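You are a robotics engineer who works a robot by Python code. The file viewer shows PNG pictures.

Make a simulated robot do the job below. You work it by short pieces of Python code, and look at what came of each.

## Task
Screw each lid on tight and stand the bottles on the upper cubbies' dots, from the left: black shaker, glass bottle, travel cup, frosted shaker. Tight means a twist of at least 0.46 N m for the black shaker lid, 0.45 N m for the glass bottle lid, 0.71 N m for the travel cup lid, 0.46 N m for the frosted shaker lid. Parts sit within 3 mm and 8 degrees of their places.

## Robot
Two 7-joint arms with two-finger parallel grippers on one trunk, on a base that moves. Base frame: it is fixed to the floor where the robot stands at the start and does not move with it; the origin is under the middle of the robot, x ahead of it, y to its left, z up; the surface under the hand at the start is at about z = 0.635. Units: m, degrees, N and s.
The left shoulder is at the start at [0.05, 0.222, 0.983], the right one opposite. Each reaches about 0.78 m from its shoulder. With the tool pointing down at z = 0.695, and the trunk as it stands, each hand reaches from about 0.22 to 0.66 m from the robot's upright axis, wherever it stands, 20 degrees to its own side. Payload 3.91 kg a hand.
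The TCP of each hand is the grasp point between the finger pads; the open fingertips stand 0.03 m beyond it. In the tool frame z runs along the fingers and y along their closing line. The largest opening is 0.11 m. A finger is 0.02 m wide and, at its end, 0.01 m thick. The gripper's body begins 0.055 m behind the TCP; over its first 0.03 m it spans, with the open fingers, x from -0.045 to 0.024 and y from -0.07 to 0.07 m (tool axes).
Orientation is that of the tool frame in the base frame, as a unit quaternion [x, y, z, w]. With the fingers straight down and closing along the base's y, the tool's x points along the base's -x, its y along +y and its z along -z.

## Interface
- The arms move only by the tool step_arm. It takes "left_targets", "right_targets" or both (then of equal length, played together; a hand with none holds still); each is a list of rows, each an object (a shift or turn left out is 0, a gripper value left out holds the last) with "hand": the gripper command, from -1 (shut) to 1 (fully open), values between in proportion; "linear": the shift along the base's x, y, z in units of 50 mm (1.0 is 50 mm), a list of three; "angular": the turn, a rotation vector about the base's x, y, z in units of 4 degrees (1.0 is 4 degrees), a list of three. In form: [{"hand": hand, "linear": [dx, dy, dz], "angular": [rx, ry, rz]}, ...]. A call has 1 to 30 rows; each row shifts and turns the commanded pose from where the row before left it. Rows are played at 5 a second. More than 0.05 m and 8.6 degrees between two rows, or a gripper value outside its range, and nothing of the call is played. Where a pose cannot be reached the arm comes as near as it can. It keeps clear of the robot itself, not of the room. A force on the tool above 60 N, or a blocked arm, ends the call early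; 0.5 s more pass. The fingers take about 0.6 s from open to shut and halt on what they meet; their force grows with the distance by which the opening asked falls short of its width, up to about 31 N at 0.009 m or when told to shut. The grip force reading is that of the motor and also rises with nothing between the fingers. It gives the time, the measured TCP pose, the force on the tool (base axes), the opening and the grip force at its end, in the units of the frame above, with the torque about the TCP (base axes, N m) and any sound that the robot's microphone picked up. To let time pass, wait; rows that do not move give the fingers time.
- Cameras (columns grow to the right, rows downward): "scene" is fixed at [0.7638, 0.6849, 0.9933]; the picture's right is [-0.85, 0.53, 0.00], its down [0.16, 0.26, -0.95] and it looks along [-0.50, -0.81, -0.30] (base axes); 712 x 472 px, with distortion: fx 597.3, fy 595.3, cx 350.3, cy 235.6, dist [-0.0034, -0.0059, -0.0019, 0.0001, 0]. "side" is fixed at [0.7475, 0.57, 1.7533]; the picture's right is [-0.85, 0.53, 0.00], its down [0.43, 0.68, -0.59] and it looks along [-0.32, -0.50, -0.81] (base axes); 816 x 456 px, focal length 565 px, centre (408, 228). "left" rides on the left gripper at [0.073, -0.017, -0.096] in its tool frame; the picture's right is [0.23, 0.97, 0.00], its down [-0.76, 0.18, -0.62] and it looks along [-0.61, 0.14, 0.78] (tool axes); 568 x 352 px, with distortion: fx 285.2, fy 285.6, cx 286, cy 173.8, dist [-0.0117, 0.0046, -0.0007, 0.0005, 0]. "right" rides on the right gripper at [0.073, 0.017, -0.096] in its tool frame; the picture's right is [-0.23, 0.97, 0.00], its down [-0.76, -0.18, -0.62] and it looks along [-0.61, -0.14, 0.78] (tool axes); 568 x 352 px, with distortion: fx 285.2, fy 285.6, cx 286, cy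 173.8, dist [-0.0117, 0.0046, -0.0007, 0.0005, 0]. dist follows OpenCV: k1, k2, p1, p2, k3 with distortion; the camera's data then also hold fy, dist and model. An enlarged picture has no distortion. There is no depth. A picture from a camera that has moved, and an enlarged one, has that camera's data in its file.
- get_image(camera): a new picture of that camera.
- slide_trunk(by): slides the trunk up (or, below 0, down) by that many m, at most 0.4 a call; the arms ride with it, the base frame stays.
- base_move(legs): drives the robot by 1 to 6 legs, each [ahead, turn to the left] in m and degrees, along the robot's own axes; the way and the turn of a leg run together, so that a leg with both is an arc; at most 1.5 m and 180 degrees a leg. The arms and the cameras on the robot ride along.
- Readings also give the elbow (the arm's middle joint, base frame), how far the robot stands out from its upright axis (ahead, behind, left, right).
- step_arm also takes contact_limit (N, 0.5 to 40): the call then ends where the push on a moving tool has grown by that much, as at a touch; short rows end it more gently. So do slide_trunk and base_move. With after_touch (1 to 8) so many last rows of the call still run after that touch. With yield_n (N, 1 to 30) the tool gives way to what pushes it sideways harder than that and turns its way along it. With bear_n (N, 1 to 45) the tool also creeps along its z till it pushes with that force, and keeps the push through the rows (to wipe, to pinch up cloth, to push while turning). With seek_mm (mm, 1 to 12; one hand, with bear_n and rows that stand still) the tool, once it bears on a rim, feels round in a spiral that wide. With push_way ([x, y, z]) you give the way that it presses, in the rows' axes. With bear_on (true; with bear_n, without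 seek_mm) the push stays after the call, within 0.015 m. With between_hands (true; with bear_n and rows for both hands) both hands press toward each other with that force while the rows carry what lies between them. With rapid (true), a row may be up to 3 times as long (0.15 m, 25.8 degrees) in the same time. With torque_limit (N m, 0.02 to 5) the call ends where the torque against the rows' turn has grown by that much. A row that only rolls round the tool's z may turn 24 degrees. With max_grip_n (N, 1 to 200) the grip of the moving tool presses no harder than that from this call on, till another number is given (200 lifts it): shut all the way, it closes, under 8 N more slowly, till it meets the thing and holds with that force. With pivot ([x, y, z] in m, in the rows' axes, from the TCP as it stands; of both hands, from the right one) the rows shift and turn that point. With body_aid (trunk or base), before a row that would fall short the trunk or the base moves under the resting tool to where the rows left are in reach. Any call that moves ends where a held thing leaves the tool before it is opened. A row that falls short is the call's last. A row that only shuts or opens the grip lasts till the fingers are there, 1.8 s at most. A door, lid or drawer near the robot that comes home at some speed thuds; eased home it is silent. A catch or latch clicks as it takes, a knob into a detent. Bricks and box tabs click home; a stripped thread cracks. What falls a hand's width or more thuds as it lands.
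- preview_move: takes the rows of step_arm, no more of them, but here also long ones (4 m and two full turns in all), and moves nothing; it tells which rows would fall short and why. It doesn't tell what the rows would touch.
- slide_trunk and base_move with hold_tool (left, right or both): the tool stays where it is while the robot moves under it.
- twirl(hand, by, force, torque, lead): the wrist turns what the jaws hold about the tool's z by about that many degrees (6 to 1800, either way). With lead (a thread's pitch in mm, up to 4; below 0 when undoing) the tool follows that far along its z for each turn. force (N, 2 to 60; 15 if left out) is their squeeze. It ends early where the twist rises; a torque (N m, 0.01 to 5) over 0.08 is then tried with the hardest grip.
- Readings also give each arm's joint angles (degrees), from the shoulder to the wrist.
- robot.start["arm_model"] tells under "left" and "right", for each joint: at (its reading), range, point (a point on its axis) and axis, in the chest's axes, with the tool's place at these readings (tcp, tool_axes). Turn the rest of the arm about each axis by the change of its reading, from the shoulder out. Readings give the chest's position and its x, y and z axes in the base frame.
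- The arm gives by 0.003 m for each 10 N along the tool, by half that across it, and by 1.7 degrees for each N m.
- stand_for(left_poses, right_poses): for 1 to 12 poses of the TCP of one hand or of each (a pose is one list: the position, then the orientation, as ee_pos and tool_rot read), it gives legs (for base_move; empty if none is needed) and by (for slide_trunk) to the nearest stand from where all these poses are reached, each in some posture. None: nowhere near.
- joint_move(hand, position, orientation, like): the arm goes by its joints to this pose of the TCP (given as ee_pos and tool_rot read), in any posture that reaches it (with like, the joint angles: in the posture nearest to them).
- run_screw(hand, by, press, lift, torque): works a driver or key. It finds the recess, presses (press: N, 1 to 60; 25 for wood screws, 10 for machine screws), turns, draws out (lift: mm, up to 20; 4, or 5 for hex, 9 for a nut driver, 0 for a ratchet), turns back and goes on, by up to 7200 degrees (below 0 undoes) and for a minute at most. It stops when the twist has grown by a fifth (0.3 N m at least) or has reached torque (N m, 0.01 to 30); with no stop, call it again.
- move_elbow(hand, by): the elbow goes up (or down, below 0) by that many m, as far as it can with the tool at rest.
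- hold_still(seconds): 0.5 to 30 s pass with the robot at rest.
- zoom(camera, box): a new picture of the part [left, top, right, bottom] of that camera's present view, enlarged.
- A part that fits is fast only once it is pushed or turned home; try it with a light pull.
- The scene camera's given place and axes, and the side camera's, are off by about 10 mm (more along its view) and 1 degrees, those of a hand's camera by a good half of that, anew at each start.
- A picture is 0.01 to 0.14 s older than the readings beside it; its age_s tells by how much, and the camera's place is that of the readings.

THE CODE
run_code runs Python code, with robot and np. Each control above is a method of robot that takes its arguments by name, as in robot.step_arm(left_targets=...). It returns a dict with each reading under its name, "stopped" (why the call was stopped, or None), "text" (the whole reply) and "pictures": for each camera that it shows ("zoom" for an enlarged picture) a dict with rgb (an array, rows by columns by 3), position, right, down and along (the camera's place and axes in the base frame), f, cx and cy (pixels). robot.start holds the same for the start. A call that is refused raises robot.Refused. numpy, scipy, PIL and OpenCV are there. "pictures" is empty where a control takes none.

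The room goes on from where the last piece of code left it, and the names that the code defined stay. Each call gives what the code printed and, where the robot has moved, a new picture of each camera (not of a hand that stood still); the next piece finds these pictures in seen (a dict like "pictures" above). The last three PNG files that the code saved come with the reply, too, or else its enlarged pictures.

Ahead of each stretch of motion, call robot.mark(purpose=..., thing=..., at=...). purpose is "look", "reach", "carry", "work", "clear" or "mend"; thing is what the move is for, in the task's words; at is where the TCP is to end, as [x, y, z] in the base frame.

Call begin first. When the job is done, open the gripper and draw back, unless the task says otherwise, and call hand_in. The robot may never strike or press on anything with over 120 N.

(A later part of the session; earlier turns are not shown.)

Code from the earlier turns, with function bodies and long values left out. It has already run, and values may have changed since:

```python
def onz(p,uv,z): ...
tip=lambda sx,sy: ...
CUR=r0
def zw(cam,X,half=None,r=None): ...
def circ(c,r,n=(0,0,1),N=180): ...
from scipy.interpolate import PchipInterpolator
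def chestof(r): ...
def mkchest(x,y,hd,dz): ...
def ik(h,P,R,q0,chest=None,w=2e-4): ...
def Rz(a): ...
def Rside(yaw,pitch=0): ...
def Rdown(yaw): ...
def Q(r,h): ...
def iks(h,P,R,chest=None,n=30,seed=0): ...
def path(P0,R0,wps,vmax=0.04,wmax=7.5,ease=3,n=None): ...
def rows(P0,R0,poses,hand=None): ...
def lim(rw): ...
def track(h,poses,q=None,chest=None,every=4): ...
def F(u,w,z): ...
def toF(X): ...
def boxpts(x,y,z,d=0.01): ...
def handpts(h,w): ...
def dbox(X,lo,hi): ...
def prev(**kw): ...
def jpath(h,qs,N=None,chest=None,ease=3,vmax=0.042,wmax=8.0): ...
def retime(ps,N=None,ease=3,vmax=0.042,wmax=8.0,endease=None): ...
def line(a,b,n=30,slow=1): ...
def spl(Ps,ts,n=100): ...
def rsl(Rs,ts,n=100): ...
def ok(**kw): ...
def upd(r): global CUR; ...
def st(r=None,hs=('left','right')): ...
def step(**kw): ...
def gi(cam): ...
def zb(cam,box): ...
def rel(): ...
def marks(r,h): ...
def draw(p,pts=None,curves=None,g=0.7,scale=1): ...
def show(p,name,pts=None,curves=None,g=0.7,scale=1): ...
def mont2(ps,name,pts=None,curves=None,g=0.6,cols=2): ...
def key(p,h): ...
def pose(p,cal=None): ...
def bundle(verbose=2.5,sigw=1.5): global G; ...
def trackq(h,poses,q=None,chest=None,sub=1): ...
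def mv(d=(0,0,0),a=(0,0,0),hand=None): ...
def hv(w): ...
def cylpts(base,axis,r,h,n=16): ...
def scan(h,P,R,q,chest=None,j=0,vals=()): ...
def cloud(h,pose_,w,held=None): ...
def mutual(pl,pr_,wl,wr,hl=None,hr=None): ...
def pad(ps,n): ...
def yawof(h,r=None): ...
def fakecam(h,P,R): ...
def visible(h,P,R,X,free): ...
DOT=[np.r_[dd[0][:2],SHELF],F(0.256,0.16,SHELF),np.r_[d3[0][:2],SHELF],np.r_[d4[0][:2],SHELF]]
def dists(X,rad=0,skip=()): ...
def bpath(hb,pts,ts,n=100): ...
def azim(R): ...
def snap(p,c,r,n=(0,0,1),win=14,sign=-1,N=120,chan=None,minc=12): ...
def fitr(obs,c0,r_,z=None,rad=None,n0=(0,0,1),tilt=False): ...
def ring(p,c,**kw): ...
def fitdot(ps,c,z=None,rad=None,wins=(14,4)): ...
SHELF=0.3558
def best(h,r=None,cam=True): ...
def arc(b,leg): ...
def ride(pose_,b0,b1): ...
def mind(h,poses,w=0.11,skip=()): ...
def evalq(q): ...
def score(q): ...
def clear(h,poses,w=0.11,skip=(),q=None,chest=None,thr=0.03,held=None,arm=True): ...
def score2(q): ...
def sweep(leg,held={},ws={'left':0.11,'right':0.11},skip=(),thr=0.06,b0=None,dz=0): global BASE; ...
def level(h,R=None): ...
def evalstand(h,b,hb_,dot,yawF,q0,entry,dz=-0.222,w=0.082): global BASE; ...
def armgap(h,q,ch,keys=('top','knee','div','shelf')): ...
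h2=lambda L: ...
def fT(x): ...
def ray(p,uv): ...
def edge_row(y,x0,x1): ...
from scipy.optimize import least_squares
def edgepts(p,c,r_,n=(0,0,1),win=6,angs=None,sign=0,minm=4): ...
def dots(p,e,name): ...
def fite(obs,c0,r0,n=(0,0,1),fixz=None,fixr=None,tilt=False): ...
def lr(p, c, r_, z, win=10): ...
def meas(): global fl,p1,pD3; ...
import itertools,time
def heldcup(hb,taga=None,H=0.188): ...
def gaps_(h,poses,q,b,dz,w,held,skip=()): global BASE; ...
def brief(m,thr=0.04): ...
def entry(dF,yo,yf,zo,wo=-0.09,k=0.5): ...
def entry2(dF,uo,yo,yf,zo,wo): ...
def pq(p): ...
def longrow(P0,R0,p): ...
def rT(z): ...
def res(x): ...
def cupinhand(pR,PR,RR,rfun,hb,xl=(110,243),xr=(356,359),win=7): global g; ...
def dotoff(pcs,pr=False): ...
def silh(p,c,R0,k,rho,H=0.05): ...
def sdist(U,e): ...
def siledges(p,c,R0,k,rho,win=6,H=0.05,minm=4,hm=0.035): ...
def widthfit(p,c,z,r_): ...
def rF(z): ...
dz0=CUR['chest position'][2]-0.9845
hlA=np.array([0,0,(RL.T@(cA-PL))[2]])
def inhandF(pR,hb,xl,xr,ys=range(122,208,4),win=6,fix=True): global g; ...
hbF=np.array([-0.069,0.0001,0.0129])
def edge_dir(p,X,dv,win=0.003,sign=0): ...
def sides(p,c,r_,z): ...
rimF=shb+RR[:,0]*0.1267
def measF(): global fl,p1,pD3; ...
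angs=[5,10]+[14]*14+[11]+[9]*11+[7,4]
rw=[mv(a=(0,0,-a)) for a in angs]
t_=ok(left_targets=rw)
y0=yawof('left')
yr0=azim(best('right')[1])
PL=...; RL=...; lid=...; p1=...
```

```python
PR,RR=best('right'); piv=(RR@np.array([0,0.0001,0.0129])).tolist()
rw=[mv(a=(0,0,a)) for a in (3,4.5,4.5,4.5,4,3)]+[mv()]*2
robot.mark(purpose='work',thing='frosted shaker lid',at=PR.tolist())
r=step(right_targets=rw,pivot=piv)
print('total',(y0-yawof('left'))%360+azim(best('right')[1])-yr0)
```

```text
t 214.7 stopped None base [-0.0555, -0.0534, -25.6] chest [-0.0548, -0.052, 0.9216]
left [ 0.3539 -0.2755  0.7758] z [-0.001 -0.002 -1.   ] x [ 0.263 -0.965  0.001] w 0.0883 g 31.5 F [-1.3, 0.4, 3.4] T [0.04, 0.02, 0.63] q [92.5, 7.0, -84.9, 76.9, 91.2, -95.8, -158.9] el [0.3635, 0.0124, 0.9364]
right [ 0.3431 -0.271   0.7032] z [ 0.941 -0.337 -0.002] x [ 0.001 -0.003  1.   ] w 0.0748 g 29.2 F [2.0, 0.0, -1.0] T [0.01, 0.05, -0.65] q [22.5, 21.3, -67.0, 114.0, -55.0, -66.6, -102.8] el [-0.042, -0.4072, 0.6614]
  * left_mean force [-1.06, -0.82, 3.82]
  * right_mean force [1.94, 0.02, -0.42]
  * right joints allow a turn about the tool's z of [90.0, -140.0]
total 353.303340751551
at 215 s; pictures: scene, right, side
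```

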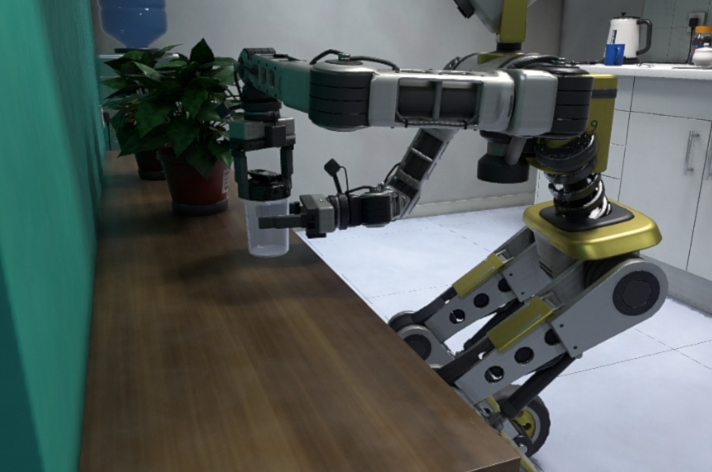

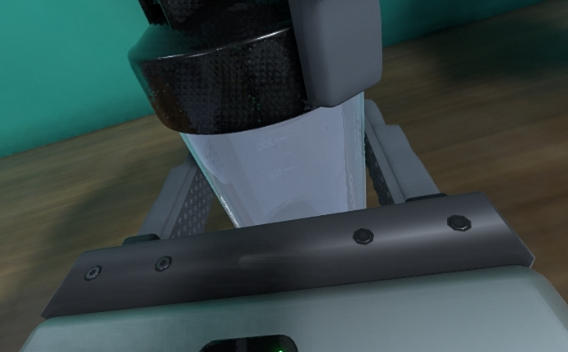

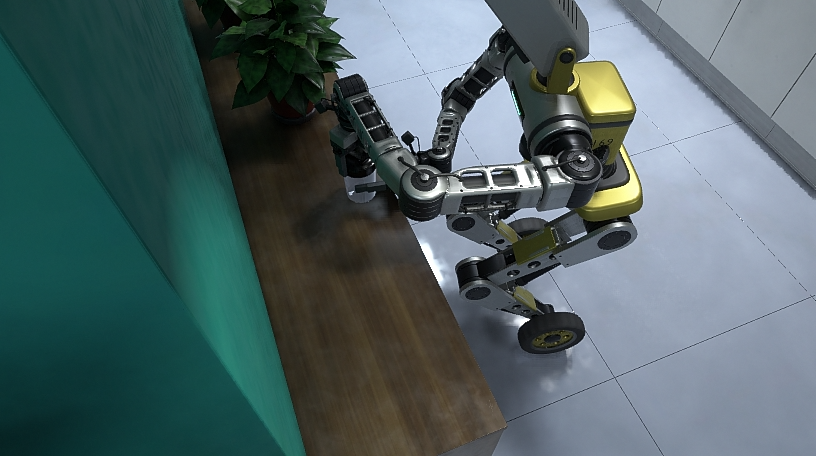

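```python
bnow=np.array(CUR['robot x, y, heading']); d4=toF(DOT[3]); print(d4)
heldF=np.vstack([cylpts(hbF,np.array([1.,0,0]),0.040,0.105),cylpts(hbF+np.array([0.105,0,0]),np.array([1.,0,0]),0.047,0.05)])
def entry4(uo,yo,ym,yf,zo,wo=-0.07):
    return [(uo,wo,SHELF+zo,yo-10.67),(d4[0]+(uo-d4[0])*0.5-0.004,0.035,SHELF+zo*0.92,ym-10.67),(d4[0]-0.002,0.115,SHELF+zo*0.5,yf+0.2*(ym-yf)-10.67),(d4[0],d4[1],SHELF+0.007,yf-10.67)]
t0=time.time(); res_=[]
for L,th in itertools.product((-0.15,-0.18),(20,32,45)):
    b=arc(bnow,[L,th])
    for uo,yo,ym,yf in ((0.57,45,15,-3),(0.59,40,12,-3),(0.56,30,8,-5),(0.55,55,20,-3),(0.57,15,0,-8)):
        ps=bpath(hbF,entry4(uo,yo,ym,yf,0.075),[0,0.45,0.8,1],8)
        qs,e,m=gaps_('right',ps,np.array([20,50,-60,115,-80,-40,-50.]),b,-0.222,0.076,heldF)
        mm=min(v for kk,v in m.items() if kk[1]!='shelf')
        res_.append((round(float(mm),3),L,th,uo,yo,ym,yf,round(float(e),4),np.round(qs[0]),np.round(qs[-1]),brief(m,0.035)))
for x in sorted(res_,key=lambda x:-x[0])[:12]: print(x)
```

```text
[0.5864 0.159  0.3558]
(0.022, -0.18, 20, 0.56, 30, 8, -5, 0.0, array([ 23.,  47., -68., 114., -64., -39., -73.]), array([ 45.,   7., -65.,  41., -66., -48., -58.]), [('fore', 'knee', 0.022), ('hand', 'div', 0.027), ('hand', 'shelf', 0.029), ('held', 'top', 0.03), ('held', 'div', 0.034)])
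(0.021, -0.15, 20, 0.57, 45, 15, -3, 0.0, array([ 22.,  56., -67., 115., -88., -25., -47.]), array([ 40.,  12., -64.,  55., -64., -50., -64.]), [('hand', 'div', 0.021), ('hand', 'shelf', 0.029), ('held', 'top', 0.03), ('held', 'div', 0.034), ('fore', 'knee', 0.034)])
(0.021, -0.15, 32, 0.57, 45, 15, -3, 0.0, array([ 13.,  66., -65., 121., -84., -39., -50.]), array([ 32.,  26., -58.,  69., -59., -57., -69.]), [('hand', 'div', 0.021), ('fore', 'knee', 0.023), ('hand', 'shelf', 0.029), ('held', 'top', 0.03), ('held', 'div', 0.034)])
(0.021, -0.15, 45, 0.57, 45, 15, -3, 0.0, array([  4.,  76., -68., 127., -83., -58., -49.]), array([ 24.,  40., -56.,  81., -53., -69., -67.]), [('hand', 'div', 0.021), ('fore', 'knee', 0.029), ('hand', 'shelf', 0.029), ('held', 'top', 0.03), ('held', 'div', 0.034), ('fore', 'div', 0.034)])
(0.021, -0.18, 20, 0.57, 45, 15, -3, 0.0, array([ 26.,  54., -67., 110., -91., -22., -40.]), array([ 45.,   8., -68.,  42., -65., -47., -57.]), [('hand', 'div', 0.021), ('hand', 'shelf', 0.029), ('held', 'top', 0.03), ('held', 'div', 0.034)])
(0.021, -0.18, 32, 0.57, 45, 15, -3, 0.0, array([ 16.,  65., -63., 117., -84., -35., -46.]), array([ 36.,  23., -59.,  60., -60., -54., -65.]), [('hand', 'div', 0.021), ('hand', 'shelf', 0.029), ('held', 'top', 0.03), ('held', 'div', 0.034)])
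(0.021, -0.18, 45, 0.57, 45, 15, -3, 0.0, array([  7.,  76., -66., 123., -81., -54., -47.]), array([ 28.,  38., -56.,  74., -53., -65., -65.]), [('hand', 'div', 0.021), ('hand', 'shelf', 0.029), ('held', 'top', 0.03), ('held', 'div', 0.034)])
(0.02, -0.15, 20, 0.55, 55, 20, -3, 0.0, array([  36.,   56.,  -80.,  110., -107.,  -23.,  -23.]), array([ 43.,  14., -73.,  55., -58., -53., -62.]), [('hand', 'div', 0.02), ('hand', 'shelf', 0.029), ('held', 'top', 0.03), ('held', 'div', 0.034)])
(0.02, -0.15, 32, 0.55, 55, 20, -3, 0.0, array([ 19.,  66., -68., 118., -98., -31., -34.]), array([ 33.,  26., -60.,  69., -58., -59., -68.]), [('hand', 'div', 0.02), ('hand', 'shelf', 0.029), ('held', 'top', 0.03), ('held', 'div', 0.034), ('fore', 'knee', 0.034)])
(0.02, -0.15, 45, 0.55, 55, 20, -3, 0.0, array([  8.,  77., -68., 124., -92., -49., -40.]), array([ 24.,  40., -56.,  81., -53., -69., -67.]), [('hand', 'div', 0.02), ('hand', 'shelf', 0.029), ('held', 'top', 0.03), ('held', 'div', 0.034), ('fore', 'div', 0.034)])
(0.02, -0.18, 20, 0.55, 55, 20, -3, 0.0, array([  43.,   54.,  -84.,  105., -110.,  -24.,  -15.]), array([ 49.,   9., -77.,  42., -57., -50., -54.]), [('hand', 'div', 0.02), ('hand', 'shelf', 0.029), ('held', 'top', 0.03), ('held', 'div', 0.034)])
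(0.02, -0.18, 32, 0.55, 55, 20, -3, 0.0, array([  24.,   65.,  -69.,  113., -100.,  -29.,  -28.]), array([ 38.,  24., -63.,  60., -57., -55., -64.]), [('hand', 'div', 0.02), ('hand', 'shelf', 0.029), ('held', 'top', 0.03), ('held', 'div', 0.034)])
at 215 s; pictures: none, as the robot has not moved
```

```python
legP=[-0.17,27]; bP=arc(bnow,legP); print('stand',toF(np.r_[bP[:2],0]),bP[2]+10.67)
ent4=entry4(0.565,42,13,-4,0.075,wo=-0.078)
ps=bpath(hbF,ent4,[0,0.45,0.8,1],9)
qs,e,m=gaps_('right',ps,np.array([20,50,-60,115,-80,-40,-50.]),bP,-0.222,0.076,heldF); print(np.round(qs[[0,4,8]]),e,brief(m,0.045))
Po,Ro=ride(ps[0],bP,bnow); fo=toF(Po+Ro@hbF); print('out pose now',fo,azim(Ro))
PR,RR=best('right'); PL,RL=best('left'); yr=azim(RR)+1.1
RR0=Rside(yr); PR0=PR+RR@hbF-RR0@hbF; f0=toF(PR0+RR0@hbF); print(f0,yr)
ptsR=[(f0[0],f0[1],f0[2],yr),(f0[0]+0.15*(fo[0]-f0[0]),f0[1]+0.15*(fo[1]-f0[1]),f0[2]+0.014,yr+3),(fo[0],fo[1],f0[2]+0.025,azim(Ro))]
pr_=[(PR0,RR0)]*4+retime(bpath(hbF,ptsR,[0,0.3,1]),N=7,ease=2)
yl=yawof('left'); parkL=np.array([0.40,-0.12,0.90]); n=11; tt=np.arange(1,n+1)
Pk=np.array([PL,PL,PL+[0,0,0.022],PL+[0,0,0.055],PL+[0.008,0.03,0.09],PL+[0.028,0.10,0.115],parkL-[0.002,0.008,0.001],parkL]); tk=[0,1,2,3,4.5,7,9.5,11]
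Pl=PchipInterpolator(tk,Pk)(tt); al=np.interp(tt,[0,1,3,4,9,11],[0,0,1,4,32,36])
pl=[(p,Rz(a)@RL) for p,a in zip(Pl,al)]
mutual(pl,pr_,0.11,0.076,None,heldF)
qs,e,m=gaps_('right',pr_,np.array(Q(CUR,'right')),bnow,dz0,0.076,heldF); print(np.round(qs[-1]),brief(m))
rl,rr=rows(PL,RL,pl,1),rows(PR0,RR0,pr_); rl[0]={'hand':1}
print(lim(rl[1:]),lim(rr),ok(left_targets=rl,right_targets=rr))
```

```text
stand [ 0.5137 -0.5324  0.    ] 12.069999999999999
[[ 17.  59. -64. 118. -79. -34. -55.]
 [ 26.  37. -60. 100. -55. -54. -81.]
 [ 38.  17. -60.  56. -62. -52. -65.]] 5.78713015685348e-08 [('hand', 'div', 0.024), ('fore', 'knee', 0.028), ('hand', 'shelf', 0.029), ('held', 'top', 0.03), ('held', 'div', 0.034), ('fore', 'shelf', 0.038)]
out pose now [0.7699 0.0175 0.4308] 4.329999999999995
[0.6599 0.0802 0.6341] -18.59307401509732
mutual [0.008 0.008 0.014 0.038 0.046 0.049 0.068 0.102 0.137 0.165 0.178]
[ 17.  64. -56. 130. -58. -31. -72.] [('held', 'top', 0.0), ('held', 'div', 0.014), ('hand', 'top', 0.021), ('hand', 'div', 0.036)]
(10, np.float64(0.033), np.float64(5.6)) (11, np.float64(0.0244), np.float64(4.45)) every row is in reach
at 215 s; pictures: scene, side
```

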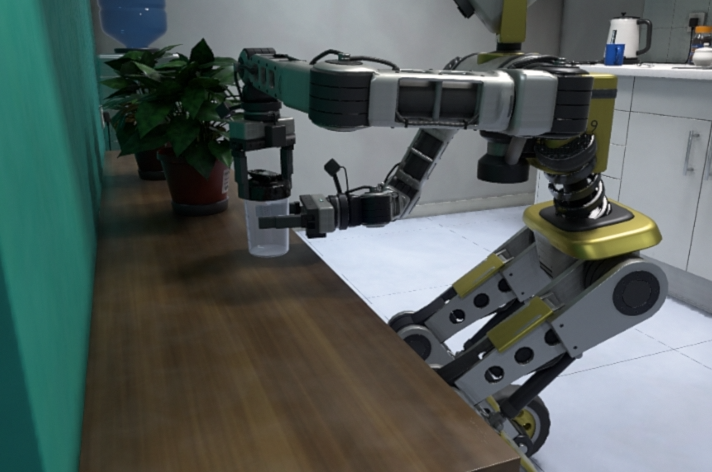

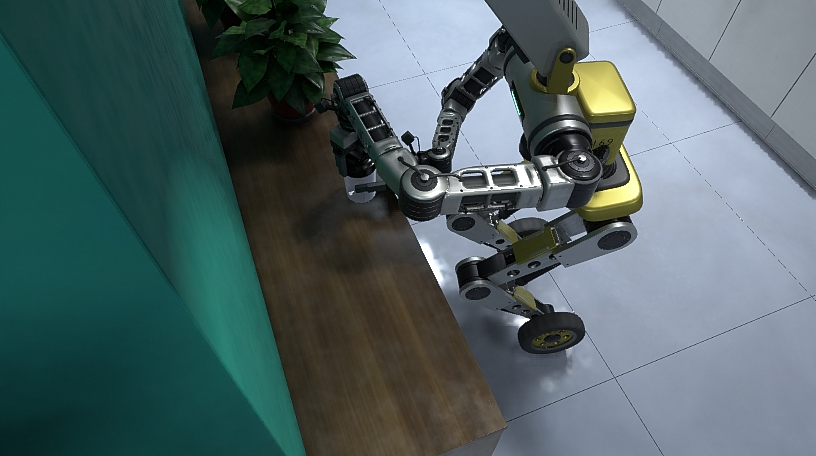

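```python
robot.mark(purpose='carry',thing='frosted shaker',at=pr_[-1][0].tolist())
r=step(left_targets=rl,right_targets=rr)
PR,RR=best('right'); print(toF(PR+RR@hbF),azim(RR))
sweep(legP,held={'right':heldF},ws={'left':0.11,'right':0.076})
```

```text
t 218.0 stopped None base [-0.0555, -0.0534, -25.6] chest [-0.0546, -0.0521, 0.9218]
left [ 0.4007 -0.1183  0.8976] z [-0.003 -0.001 -1.   ] x [ 0.767 -0.641 -0.001] w 0.1101 g 0.1 F [-0.2, -0.2, 0.3] T [0.01, 0.01, -0.01] q [109.0, 34.2, -84.4, 93.4, 107.4, -104.8, -131.9] el [0.3717, 0.1595, 1.006]
right [ 0.2599 -0.3719  0.7274] z [ 0.998  0.068 -0.003] x [ 0.003 -0.008  1.   ] w 0.0747 g 28.6 F [0.7, 0.0, -0.8] T [-0.01, 0.01, -0.01] q [16.0, 64.0, -55.2, 130.0, -57.9, -31.1, -72.6] el [-0.1701, -0.5303, 0.7872]
  * left joints allow a turn about the tool's z of [40.0, -330.0]
  * right joints allow a turn about the tool's z of [360.0, -110.0]
[0.769  0.0167 0.6585] 3.963156005952464
left []
right [('held', 'top', 0.023, 0.3), ('held', 'div', 0.038, 0.5)]
knee gap 0.088 end [-0.2202 -0.0181  1.4   ]
at 218 s; pictures: scene, right, left, side
```

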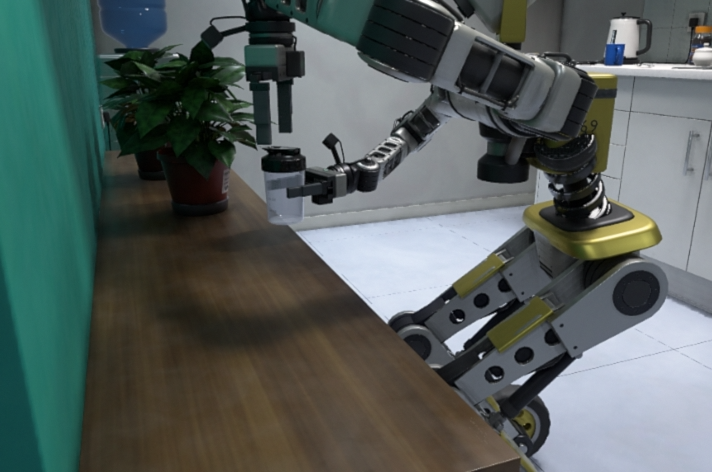

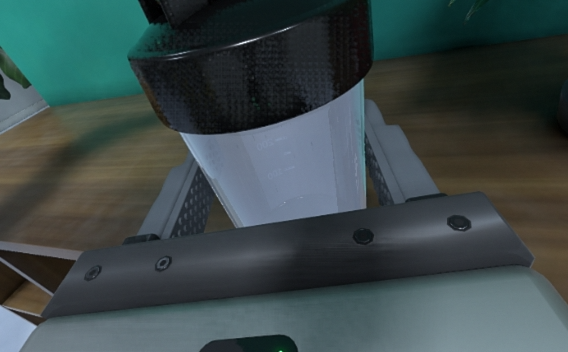

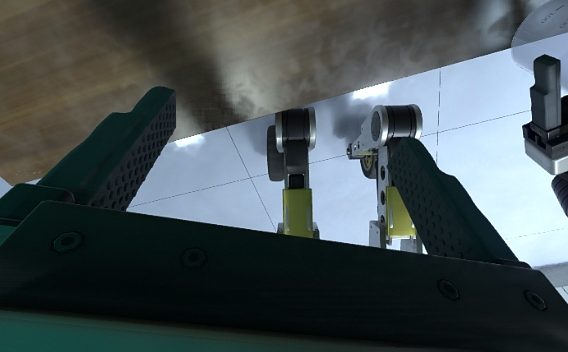

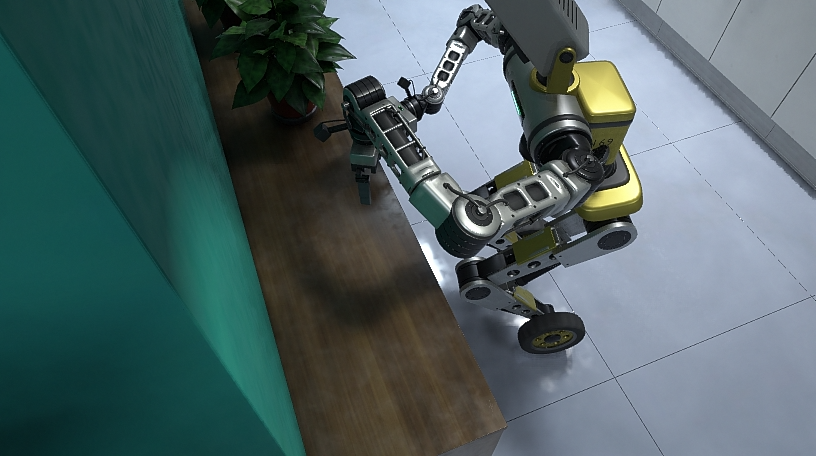

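```python
Pend=ride((PR,RR),bnow,bP)[0]
robot.mark(purpose='carry',thing='frosted shaker',at=Pend.tolist())
r=robot.base_move(legs=[legP]); upd(r); st()
bcur=np.array(CUR['robot x, y, heading']); PR,RR=best('right'); PL,RL=best('left')
print('base',toF(np.r_[bcur[:2],0]),bcur[2]+10.67,'shaker',toF(PR+RR@hbF),azim(RR)+10.67)
qR=np.array(Q(CUR,'right')); qL=np.array(Q(CUR,'left')); dz0=CUR['chest position'][2]-0.9845
for dd_ in (0.04,0.08,0.12,0.162):
    for h,P,R,q,w_,hd in (('right',PR,RR,qR,0.076,heldF),('left',PL,RL,qL,0.11,None)):
        qs,e,m=gaps_(h,[(P-[0,0,dd_],R)],q,bcur,dz0-dd_,w_,hd); print(dd_,h,brief(m,0.06))
shb=PR+RR@hbF
pSF=zw('scene',shb+np.array([0,0,0.075]),(84,56)); pDF=zw('side',shb+np.array([0,0,0.08]),(72,40))
for z in (0.008,0.02,0.035,0.09,0.10): print(z,sides(pSF,shb+RR[:,0]*z,rF(z),shb[2]+z))
print('lid',sides(pSF,shb+RR[:,0]*0.11,0.0445,shb[2]+0.111))
cv=[circ(shb,0.0355,RR[:,0]),circ(shb+RR[:,0]*0.107,0.0445,RR[:,0])]
show(pSF,'a.png',curves=cv,scale=2)
pR=gi('right'); yz=inhandF(pR,hbF,(174,235),(363,365),ys=range(145,208,3),win=8)
```

```text
t 219.9 stopped None base [-0.2148, -0.0187, 1.4] chest [-0.2155, -0.0178, 0.9216]
left [0.2188 0.1298 0.8976] z [-0.003 -0.006 -1.   ] x [ 0.975 -0.223 -0.001] w 0.1101 g 0.1 F [-0.9, 0.0, 0.3] T [0.01, -0.01, 0.02] q [109.0, 34.2, -84.3, 93.4, 107.3, -104.9, -131.9] el [0.07, 0.3644, 1.0084]
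right [ 0.2078 -0.1598  0.7274] z [ 0.856  0.518 -0.001] x [ 0.004 -0.005  1.   ] w 0.0747 g 29.5 F [-0.4, -0.2, -1.2] T [-0.03, 0.01, 0.01] q [15.8, 64.1, -55.2, 130.1, -58.0, -31.2, -72.6] el [-0.1044, -0.4961, 0.7842]
base [ 0.5133 -0.527   0.    ] 12.07 shaker [ 0.5646 -0.0763  0.6583] 41.799725098135106
0.04 right [('held', 'top', 0.036), ('hand', 'top', 0.057)]
0.04 left []
0.08 right [('hand', 'top', 0.035), ('held', 'top', 0.036)]
0.08 left []
0.12 right [('held', 'top', 0.03), ('hand', 'top', 0.031)]
0.12 left []
0.162 right [('held', 'top', 0.029), ('hand', 'top', 0.053)]
0.162 left []
0.008 ([-2.15, -1.0], array([-0.84,  0.55,  0.  ]))
0.02 ([-2.35, -1.55], array([-0.84,  0.55,  0.  ]))
0.035 ([-2.35, -1.1], array([-0.84,  0.55,  0.  ]))
0.09 ([-2.5, 1.3], array([-0.84,  0.55,  0.  ]))
0.1 ([-2.15, 1.45], array([-0.84,  0.55,  0.  ]))
lid ([-1.7, 1.6], array([-0.84,  0.55,  0.  ]))
in hand y,z [-0.0005  0.0125] 0.06
at 220 s; pictures: scene, right, left, side, a.png
```

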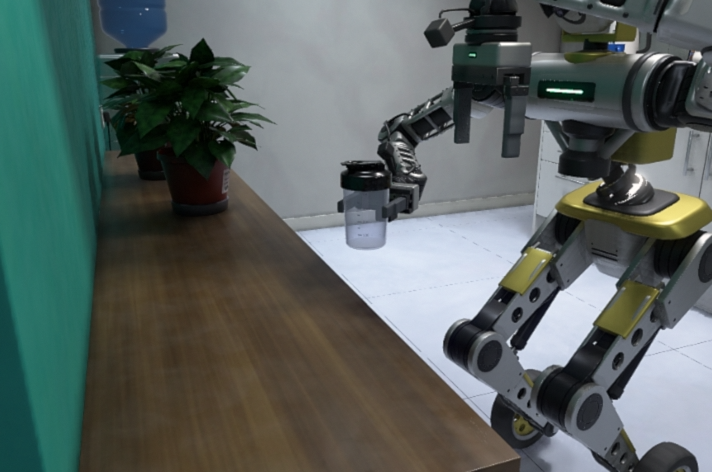

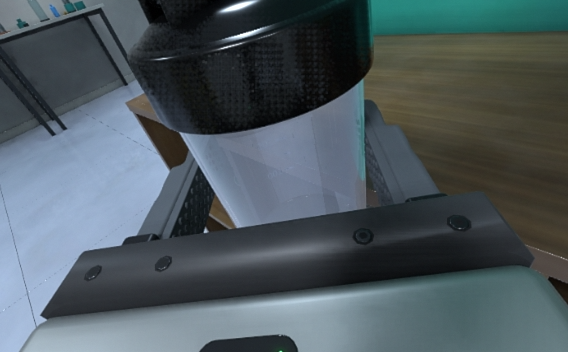

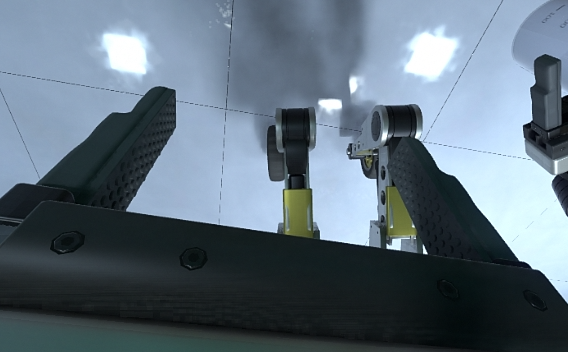

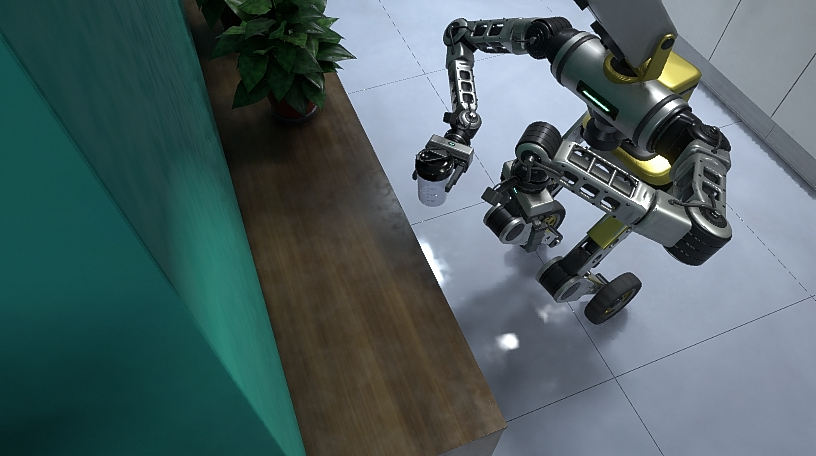

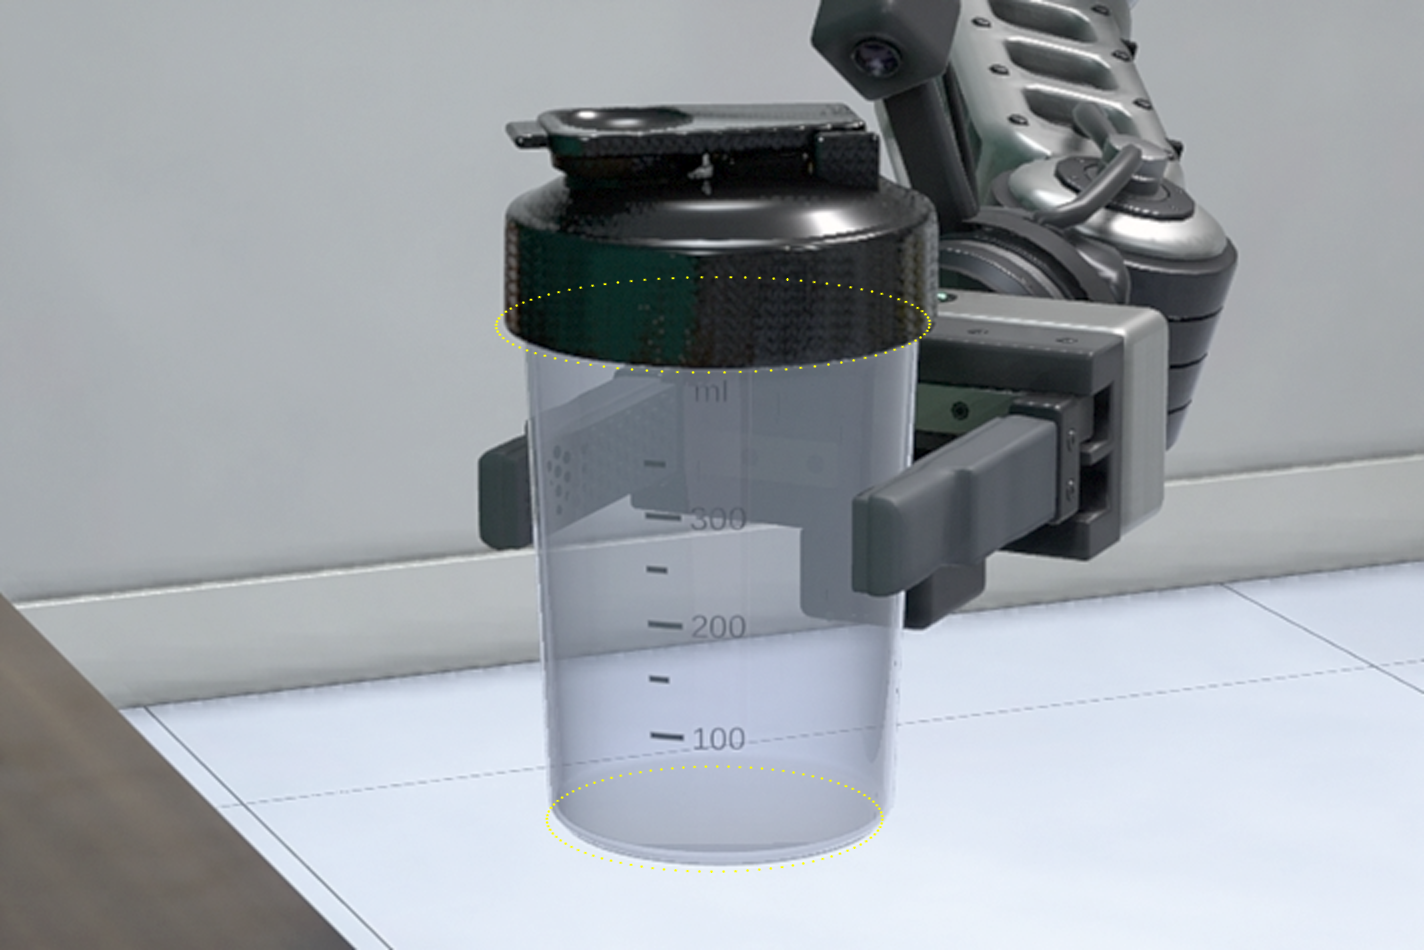

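```python
hbF=np.array([-0.069,-0.0005,0.0125])
robot.mark(purpose='carry',thing='frosted shaker',at=(PR-[0,0,0.162]).tolist())
r=robot.slide_trunk(by=-0.162); upd(r); st()
bcur=np.array(CUR['robot x, y, heading']); PR,RR=best('right'); qR=np.array(Q(CUR,'right')); dz0=CUR['chest position'][2]-0.9845
f0=toF(PR+RR@hbF); print(f0,azim(RR))
ptsR=[(f0[0],f0[1],f0[2],azim(RR)),(0.565,-0.07,0.447,31),(0.567,-0.035,0.432,23),(0.572,0.035,0.425,3),(0.583,0.115,0.395,-11),(d4[0],d4[1]-0.001,SHELF+0.008,-14.67)]
psR=bpath(hbF,ptsR,[0,0.17,0.3,0.55,0.82,1])
pr_=retime(psR,N=16,endease=4)
qs,e,m=gaps_('right',pr_,qR,bcur,dz0,0.076,heldF); print(np.round(qs[[0,4,8,12,15]]),e,brief(m,0.05))
rr=rows(PR,RR,pr_); print(lim(rr),ok(right_targets=rr))
```

```text
t 222.5 stopped None base [-0.2153, -0.0186, 1.4] chest [-0.2167, -0.0167, 0.761]
left [0.2182 0.1299 0.7339] z [-0.003 -0.006 -1.   ] x [ 0.975 -0.223 -0.001] w 0.1101 g 0.1 F [-0.1, 0.0, -0.4] T [-0.02, -0.02, 0.01] q [108.6, 34.2, -84.1, 93.6, 107.0, -104.9, -131.8] el [0.0677, 0.3606, 0.8436]
right [ 0.2072 -0.1579  0.5655] z [ 0.856  0.516 -0.002] x [ 0.006 -0.006  1.   ] w 0.0747 g 28.9 F [0.0, 0.1, -1.3] T [0.01, 0.02, 0.01] q [15.8, 64.0, -55.3, 129.9, -58.4, -31.2, -72.4] el [-0.1023, -0.4971, 0.6239]
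[ 0.5634 -0.0776  0.4971] 31.111357960126366
[[ 15.  63. -56. 129. -60. -31. -72.]
 [ 14.  52. -56. 115. -67. -35. -69.]
 [ 20.  38. -55. 103. -56. -49. -83.]
 [ 30.  22. -53.  73. -61. -52. -76.]
 [ 35.  17. -54.  59. -65. -50. -68.]] 4.051508950946334e-08 [('hand', 'div', 0.024), ('held', 'top', 0.024), ('hand', 'shelf', 0.03), ('held', 'div', 0.033), ('fore', 'knee', 0.037), ('fore', 'shelf', 0.039), ('hand', 'top', 0.045)]
(16, np.float64(0.0261), np.float64(4.97)) every row is in reach
at 222 s; pictures: scene, right, left, side
```

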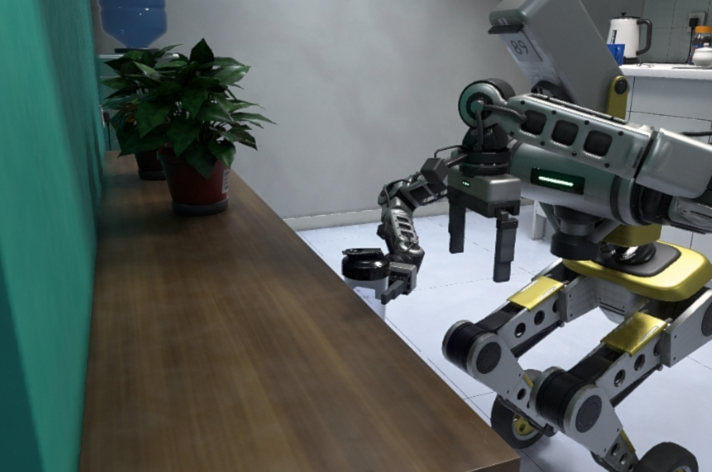

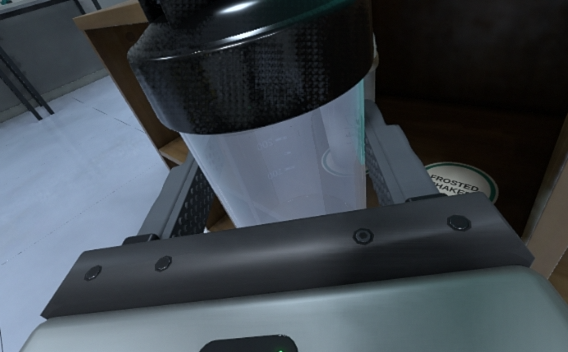

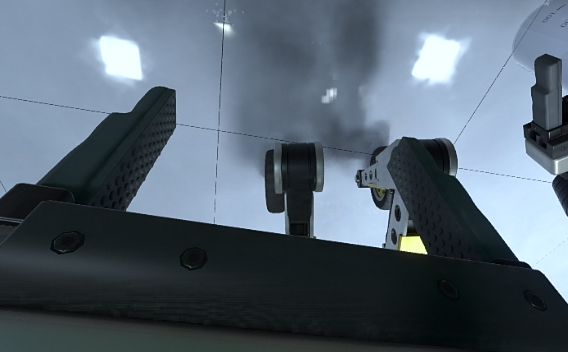

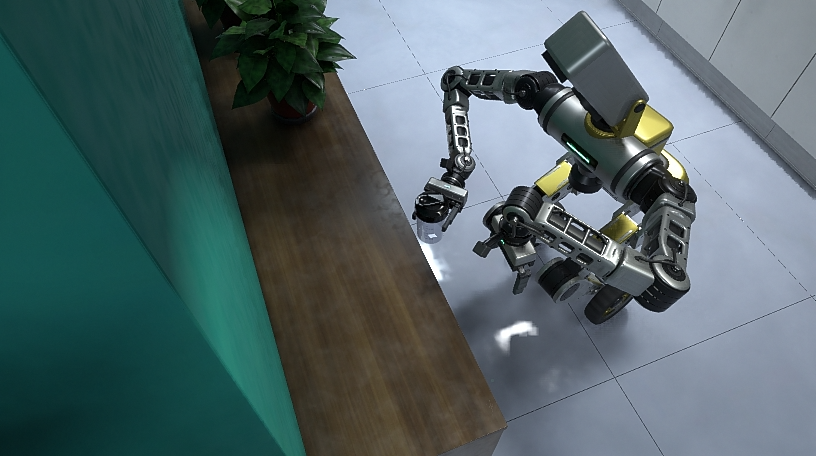

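```python
robot.mark(purpose='carry',thing='frosted shaker',at=(pr_[-1][0]-[0,0,0.008]).tolist())
r=step(right_targets=rr)
PR,RR=best('right'); shb=PR+RR@hbF; print('shaker',shb,'err',DOT[3]-shb,'tilt',RR[:,0])
pR=gi('right'); cv=[circ(DOT[2],0.05),circ(DOT[3],0.05)]
show(pR,'a.png',curves=cv,scale=2,g=0.6)
z1=zb('right',[220,150,400,240]); show(z1,'b.png',curves=cv,scale=2,g=0.6)
pz=zw('left',DOT[3],(60,38)); show(pz,'c.png',curves=cv+[circ(shb,0.0355)],scale=1,g=0.6)
```

```text
t 226.1 stopped None base [-0.2153, -0.0186, 1.4] chest [-0.2167, -0.0167, 0.761]
left [0.2182 0.13   0.7337] z [-0.003 -0.006 -1.   ] x [ 0.975 -0.223 -0.001] w 0.1101 g 0.1 F [0.3, 0.1, -0.5] T [0.01, 0.02, 0.0] q [108.6, 34.2, -84.1, 93.6, 107.0, -104.9, -131.8] el [0.0677, 0.3606, 0.8436]
right [ 0.4316 -0.2151  0.4326] z [ 0.968 -0.253 -0.005] x [0.006 0.002 1.   ] w 0.0747 g 28.6 F [-0.8, -0.1, -1.4] T [0.02, 0.04, -0.01] q [33.7, 16.4, -51.2, 59.0, -66.8, -48.9, -69.4] el [0.0109, -0.3036, 0.527]
  * right joints allow a turn about the tool's z of [240.0, -110.0]
shaker [ 0.444  -0.2174  0.3635] err [ 0.0018 -0.0001 -0.0077] tilt [0.0057 0.0022 1.    ]
at 226 s; pictures: scene, right, side, a.png, b.png, c.png
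```

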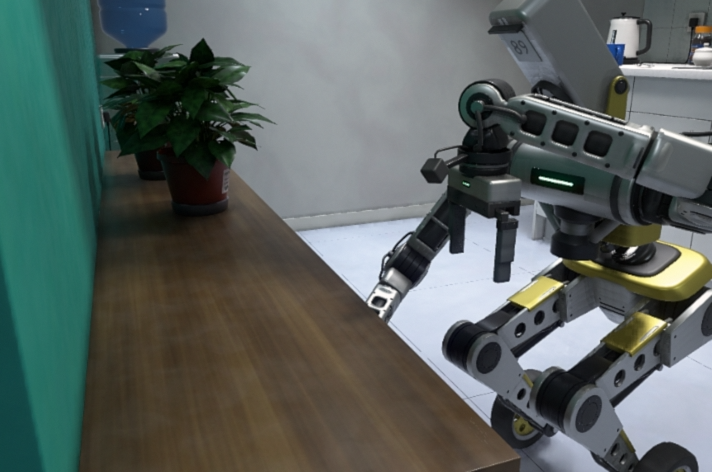

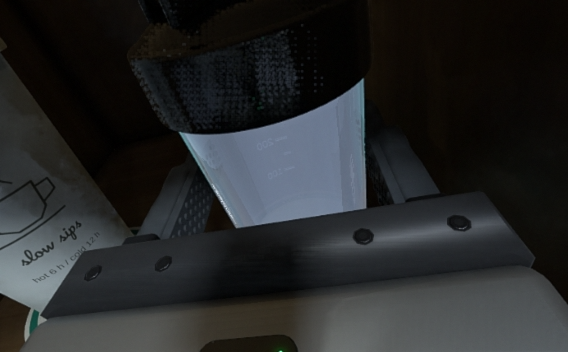

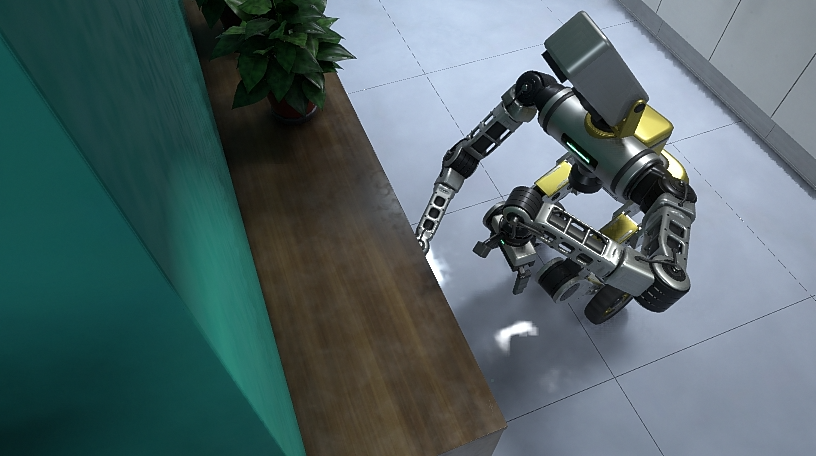

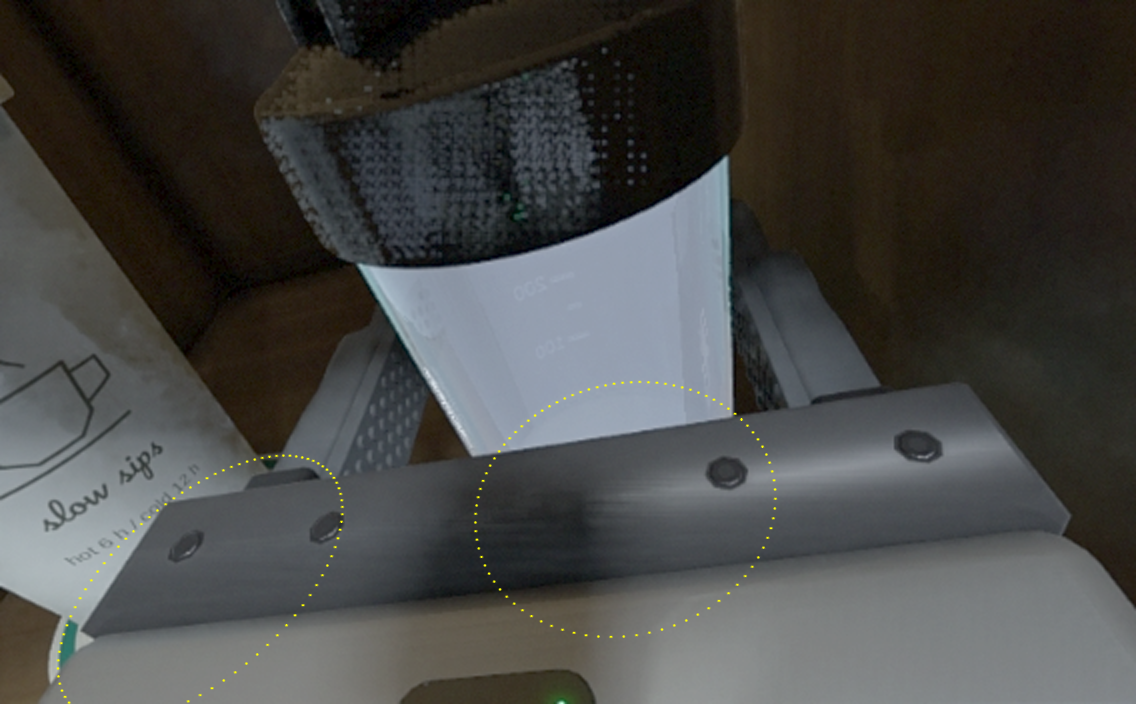

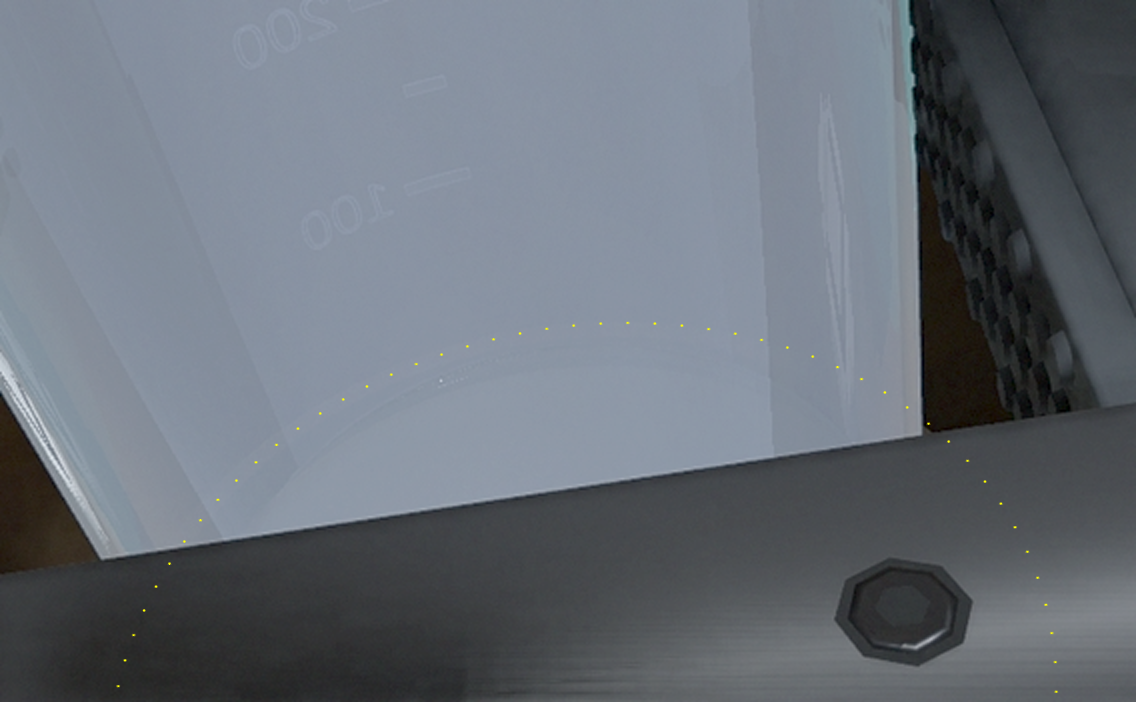

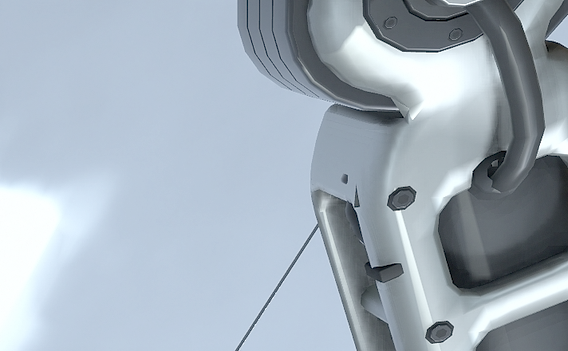

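```python
def dotbits():
    global za,zb_2,zc_
    za=zb('right',[0,295,92,352]); zb_2=zb('right',[100,205,192,262]); zc_=zb('right',[330,180,422,237])
    out=[]
    for p,c,ang in ((za,DOT[2],[(140,200)]),(zb_2,DOT[2],[(-30,30)]),(zc_,DOT[3],[(-80,-40)])):
        e=edgepts(p,c,0.05,win=30,sign=-1,angs=ang,minm=2)
        X=[onz(p,u,SHELF) for u in e]
        print([(round(np.degrees(np.arctan2(x[1]-c[1],x[0]-c[0]))),float(round((np.linalg.norm(x[:2]-c[:2])-0.05)*1000,1))) for x in X])
    show(za,'a.png',curves=[circ(DOT[2],0.05,N=360)],g=0.5); show(zb_2,'b.png',curves=[circ(DOT[2],0.05,N=360)],g=0.45); show(zc_,'c.png',curves=[circ(DOT[3],0.05,N=360)],g=0.45)
dotbits()
Pc,Rc=za['tools']['right']; print('raw',Pc+Rc@hbF)
```

```text
[]
[(-22, 5.1), (-23, 1.3), (-21, 0.8), (-19, 0.9), (-17, 1.0), (-15, 1.3), (-13, 1.3), (-11, 1.3), (-9, 1.5)]
[(-79, 2.0), (-78, -0.1), (-77, -1.2), (-74, 0.7), (-71, 3.3), (-59, 1.7), (-51, -2.9)]
raw [ 0.4434 -0.2179  0.3635]
at 226 s; pictures: a.png, b.png, c.png
```

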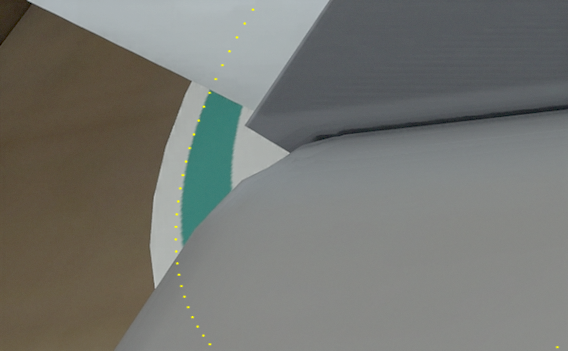

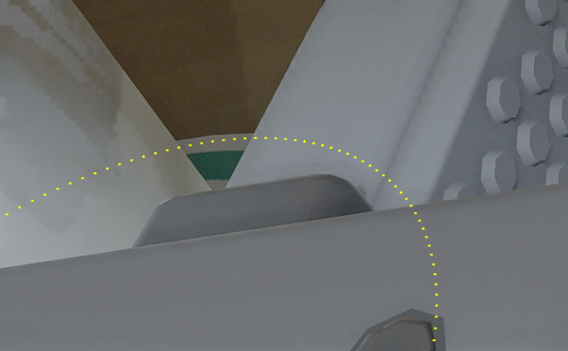

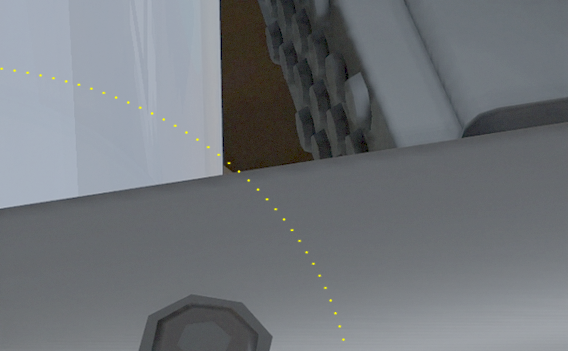

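```python
A=[];B=[]
for p,c,uvs in ((za,DOT[2],[(191.5,82),(174,130),(160,185),(150,245),(154.5,286)]),(zb_2,DOT[2],[(182,139),(215,135),(250,133)]),(zc_,DOT[3],[(224,164),(233,172)])):
    for u in uvs:
        x=onz(p,u,SHELF); v=x[:2]-c[:2]; A.append(v/np.linalg.norm(v)); B.append(np.linalg.norm(v)-0.05)
        print(round(np.degrees(np.arctan2(v[1],v[0]))),round(B[-1]*1000,2))
A=np.array(A);B=np.array(B); off=np.linalg.lstsq(A,B,rcond=None)[0]; print('offset',off,np.round((A@off-B)*1000,1))
# with the hand's height as a further unknown
def res(x):
    out=[]
    for p,c,uvs in ((za,DOT[2],[(191.5,82),(174,130),(160,185),(150,245),(154.5,286)]),(zb_2,DOT[2],[(182,139),(215,135),(250,133)]),(zc_,DOT[3],[(224,164),(233,172)])):
        for u in uvs:
            X=onz(p,u,SHELF+x[2]); out.append((np.linalg.norm(X[:2]-c[:2]-x[:2])-0.05)/0.0005)
    return np.r_[out,x/0.0012]
s=least_squares(res,[0,0,0],x_scale=1e-3); print(s.x,np.round(s.fun,1))
print('err',DOT[3][:2]+s.x[:2]-(Pc+Rc@hbF)[:2])
```

```text
91 3.11
98 2.67
106 2.32
114 2.47
121 2.2
-10 1.48
-16 1.08
-22 0.84
-76 -0.54
-78 -0.57
offset [0.0018 0.0025] [-0.6 -0.4 -0.4 -0.9 -1.  -0.2 -0.1 -0.2 -1.5 -1.5]
[0.0001 0.0013 0.0014] [ 0.1 -0.3 -0.4  0.5  0.6  0.2  0.   0.2 -0.1 -0.1  0.1  1.1  1.2]
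err [0.0025 0.0017]
at 226 s; pictures: none, as the robot has not moved
```

```python
r=step(right_targets=[mv((0.001,0.0011,-0.0035),(0.1,-0.2,0)),mv((0,0,-0.002))])
PR,RR=best('right'); shb=PR+RR@hbF; print('best err',DOT[3]-shb,'tilt',RR[:,0])
dotbits()
Pc,Rc=za['tools']['right']; print('raw err',DOT[3]-(Pc+Rc@hbF))
```

```text
t 226.7 stopped None base [-0.2153, -0.0186, 1.4] chest [-0.2167, -0.0167, 0.761]
left [0.2182 0.13   0.7336] z [-0.003 -0.006 -1.   ] x [ 0.975 -0.223 -0.001] w 0.1101 g 0.0 F [-0.1, -0.5, 0.6] T [0.03, 0.03, 0.03] q [108.6, 34.2, -84.1, 93.6, 107.0, -104.9, -131.8] el [0.0677, 0.3606, 0.8436]
right [ 0.4339 -0.2139  0.4261] z [ 0.968 -0.252  0.007] x [-0.007 -0.002  1.   ] w 0.0747 g 28.8 F [0.0, 0.4, -1.2] T [0.01, 0.0, 0.0] q [34.1, 15.5, -52.0, 56.3, -69.0, -49.1, -66.1] el [0.0128, -0.2995, 0.5274]
  * right joints allow a turn about the tool's z of [240.0, -110.0]
best err [-0.0003 -0.0012 -0.0016] tilt [-0.0064 -0.0017  1.    ]
[]
[(-26, 2.2), (-25, 1.1), (-23, 1.3), (-21, 1.3), (-19, 1.4), (-17, 1.5), (-15, 1.7), (-13, 1.6), (-11, 1.7), (-7, 4.6), (6, -1.0), (9, -6.9)]
[(-80, -0.5), (-78, -0.4), (-76, -0.4), (-76, -3.4), (-72, -1.0), (-69, 1.7), (-64, -3.8), (-62, -3.9), (-58, -1.0), (-55, 3.2)]
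raw err [-0.0008 -0.0011 -0.0014]
at 227 s; pictures: scene, right, side, a.png, b.png, c.png
```

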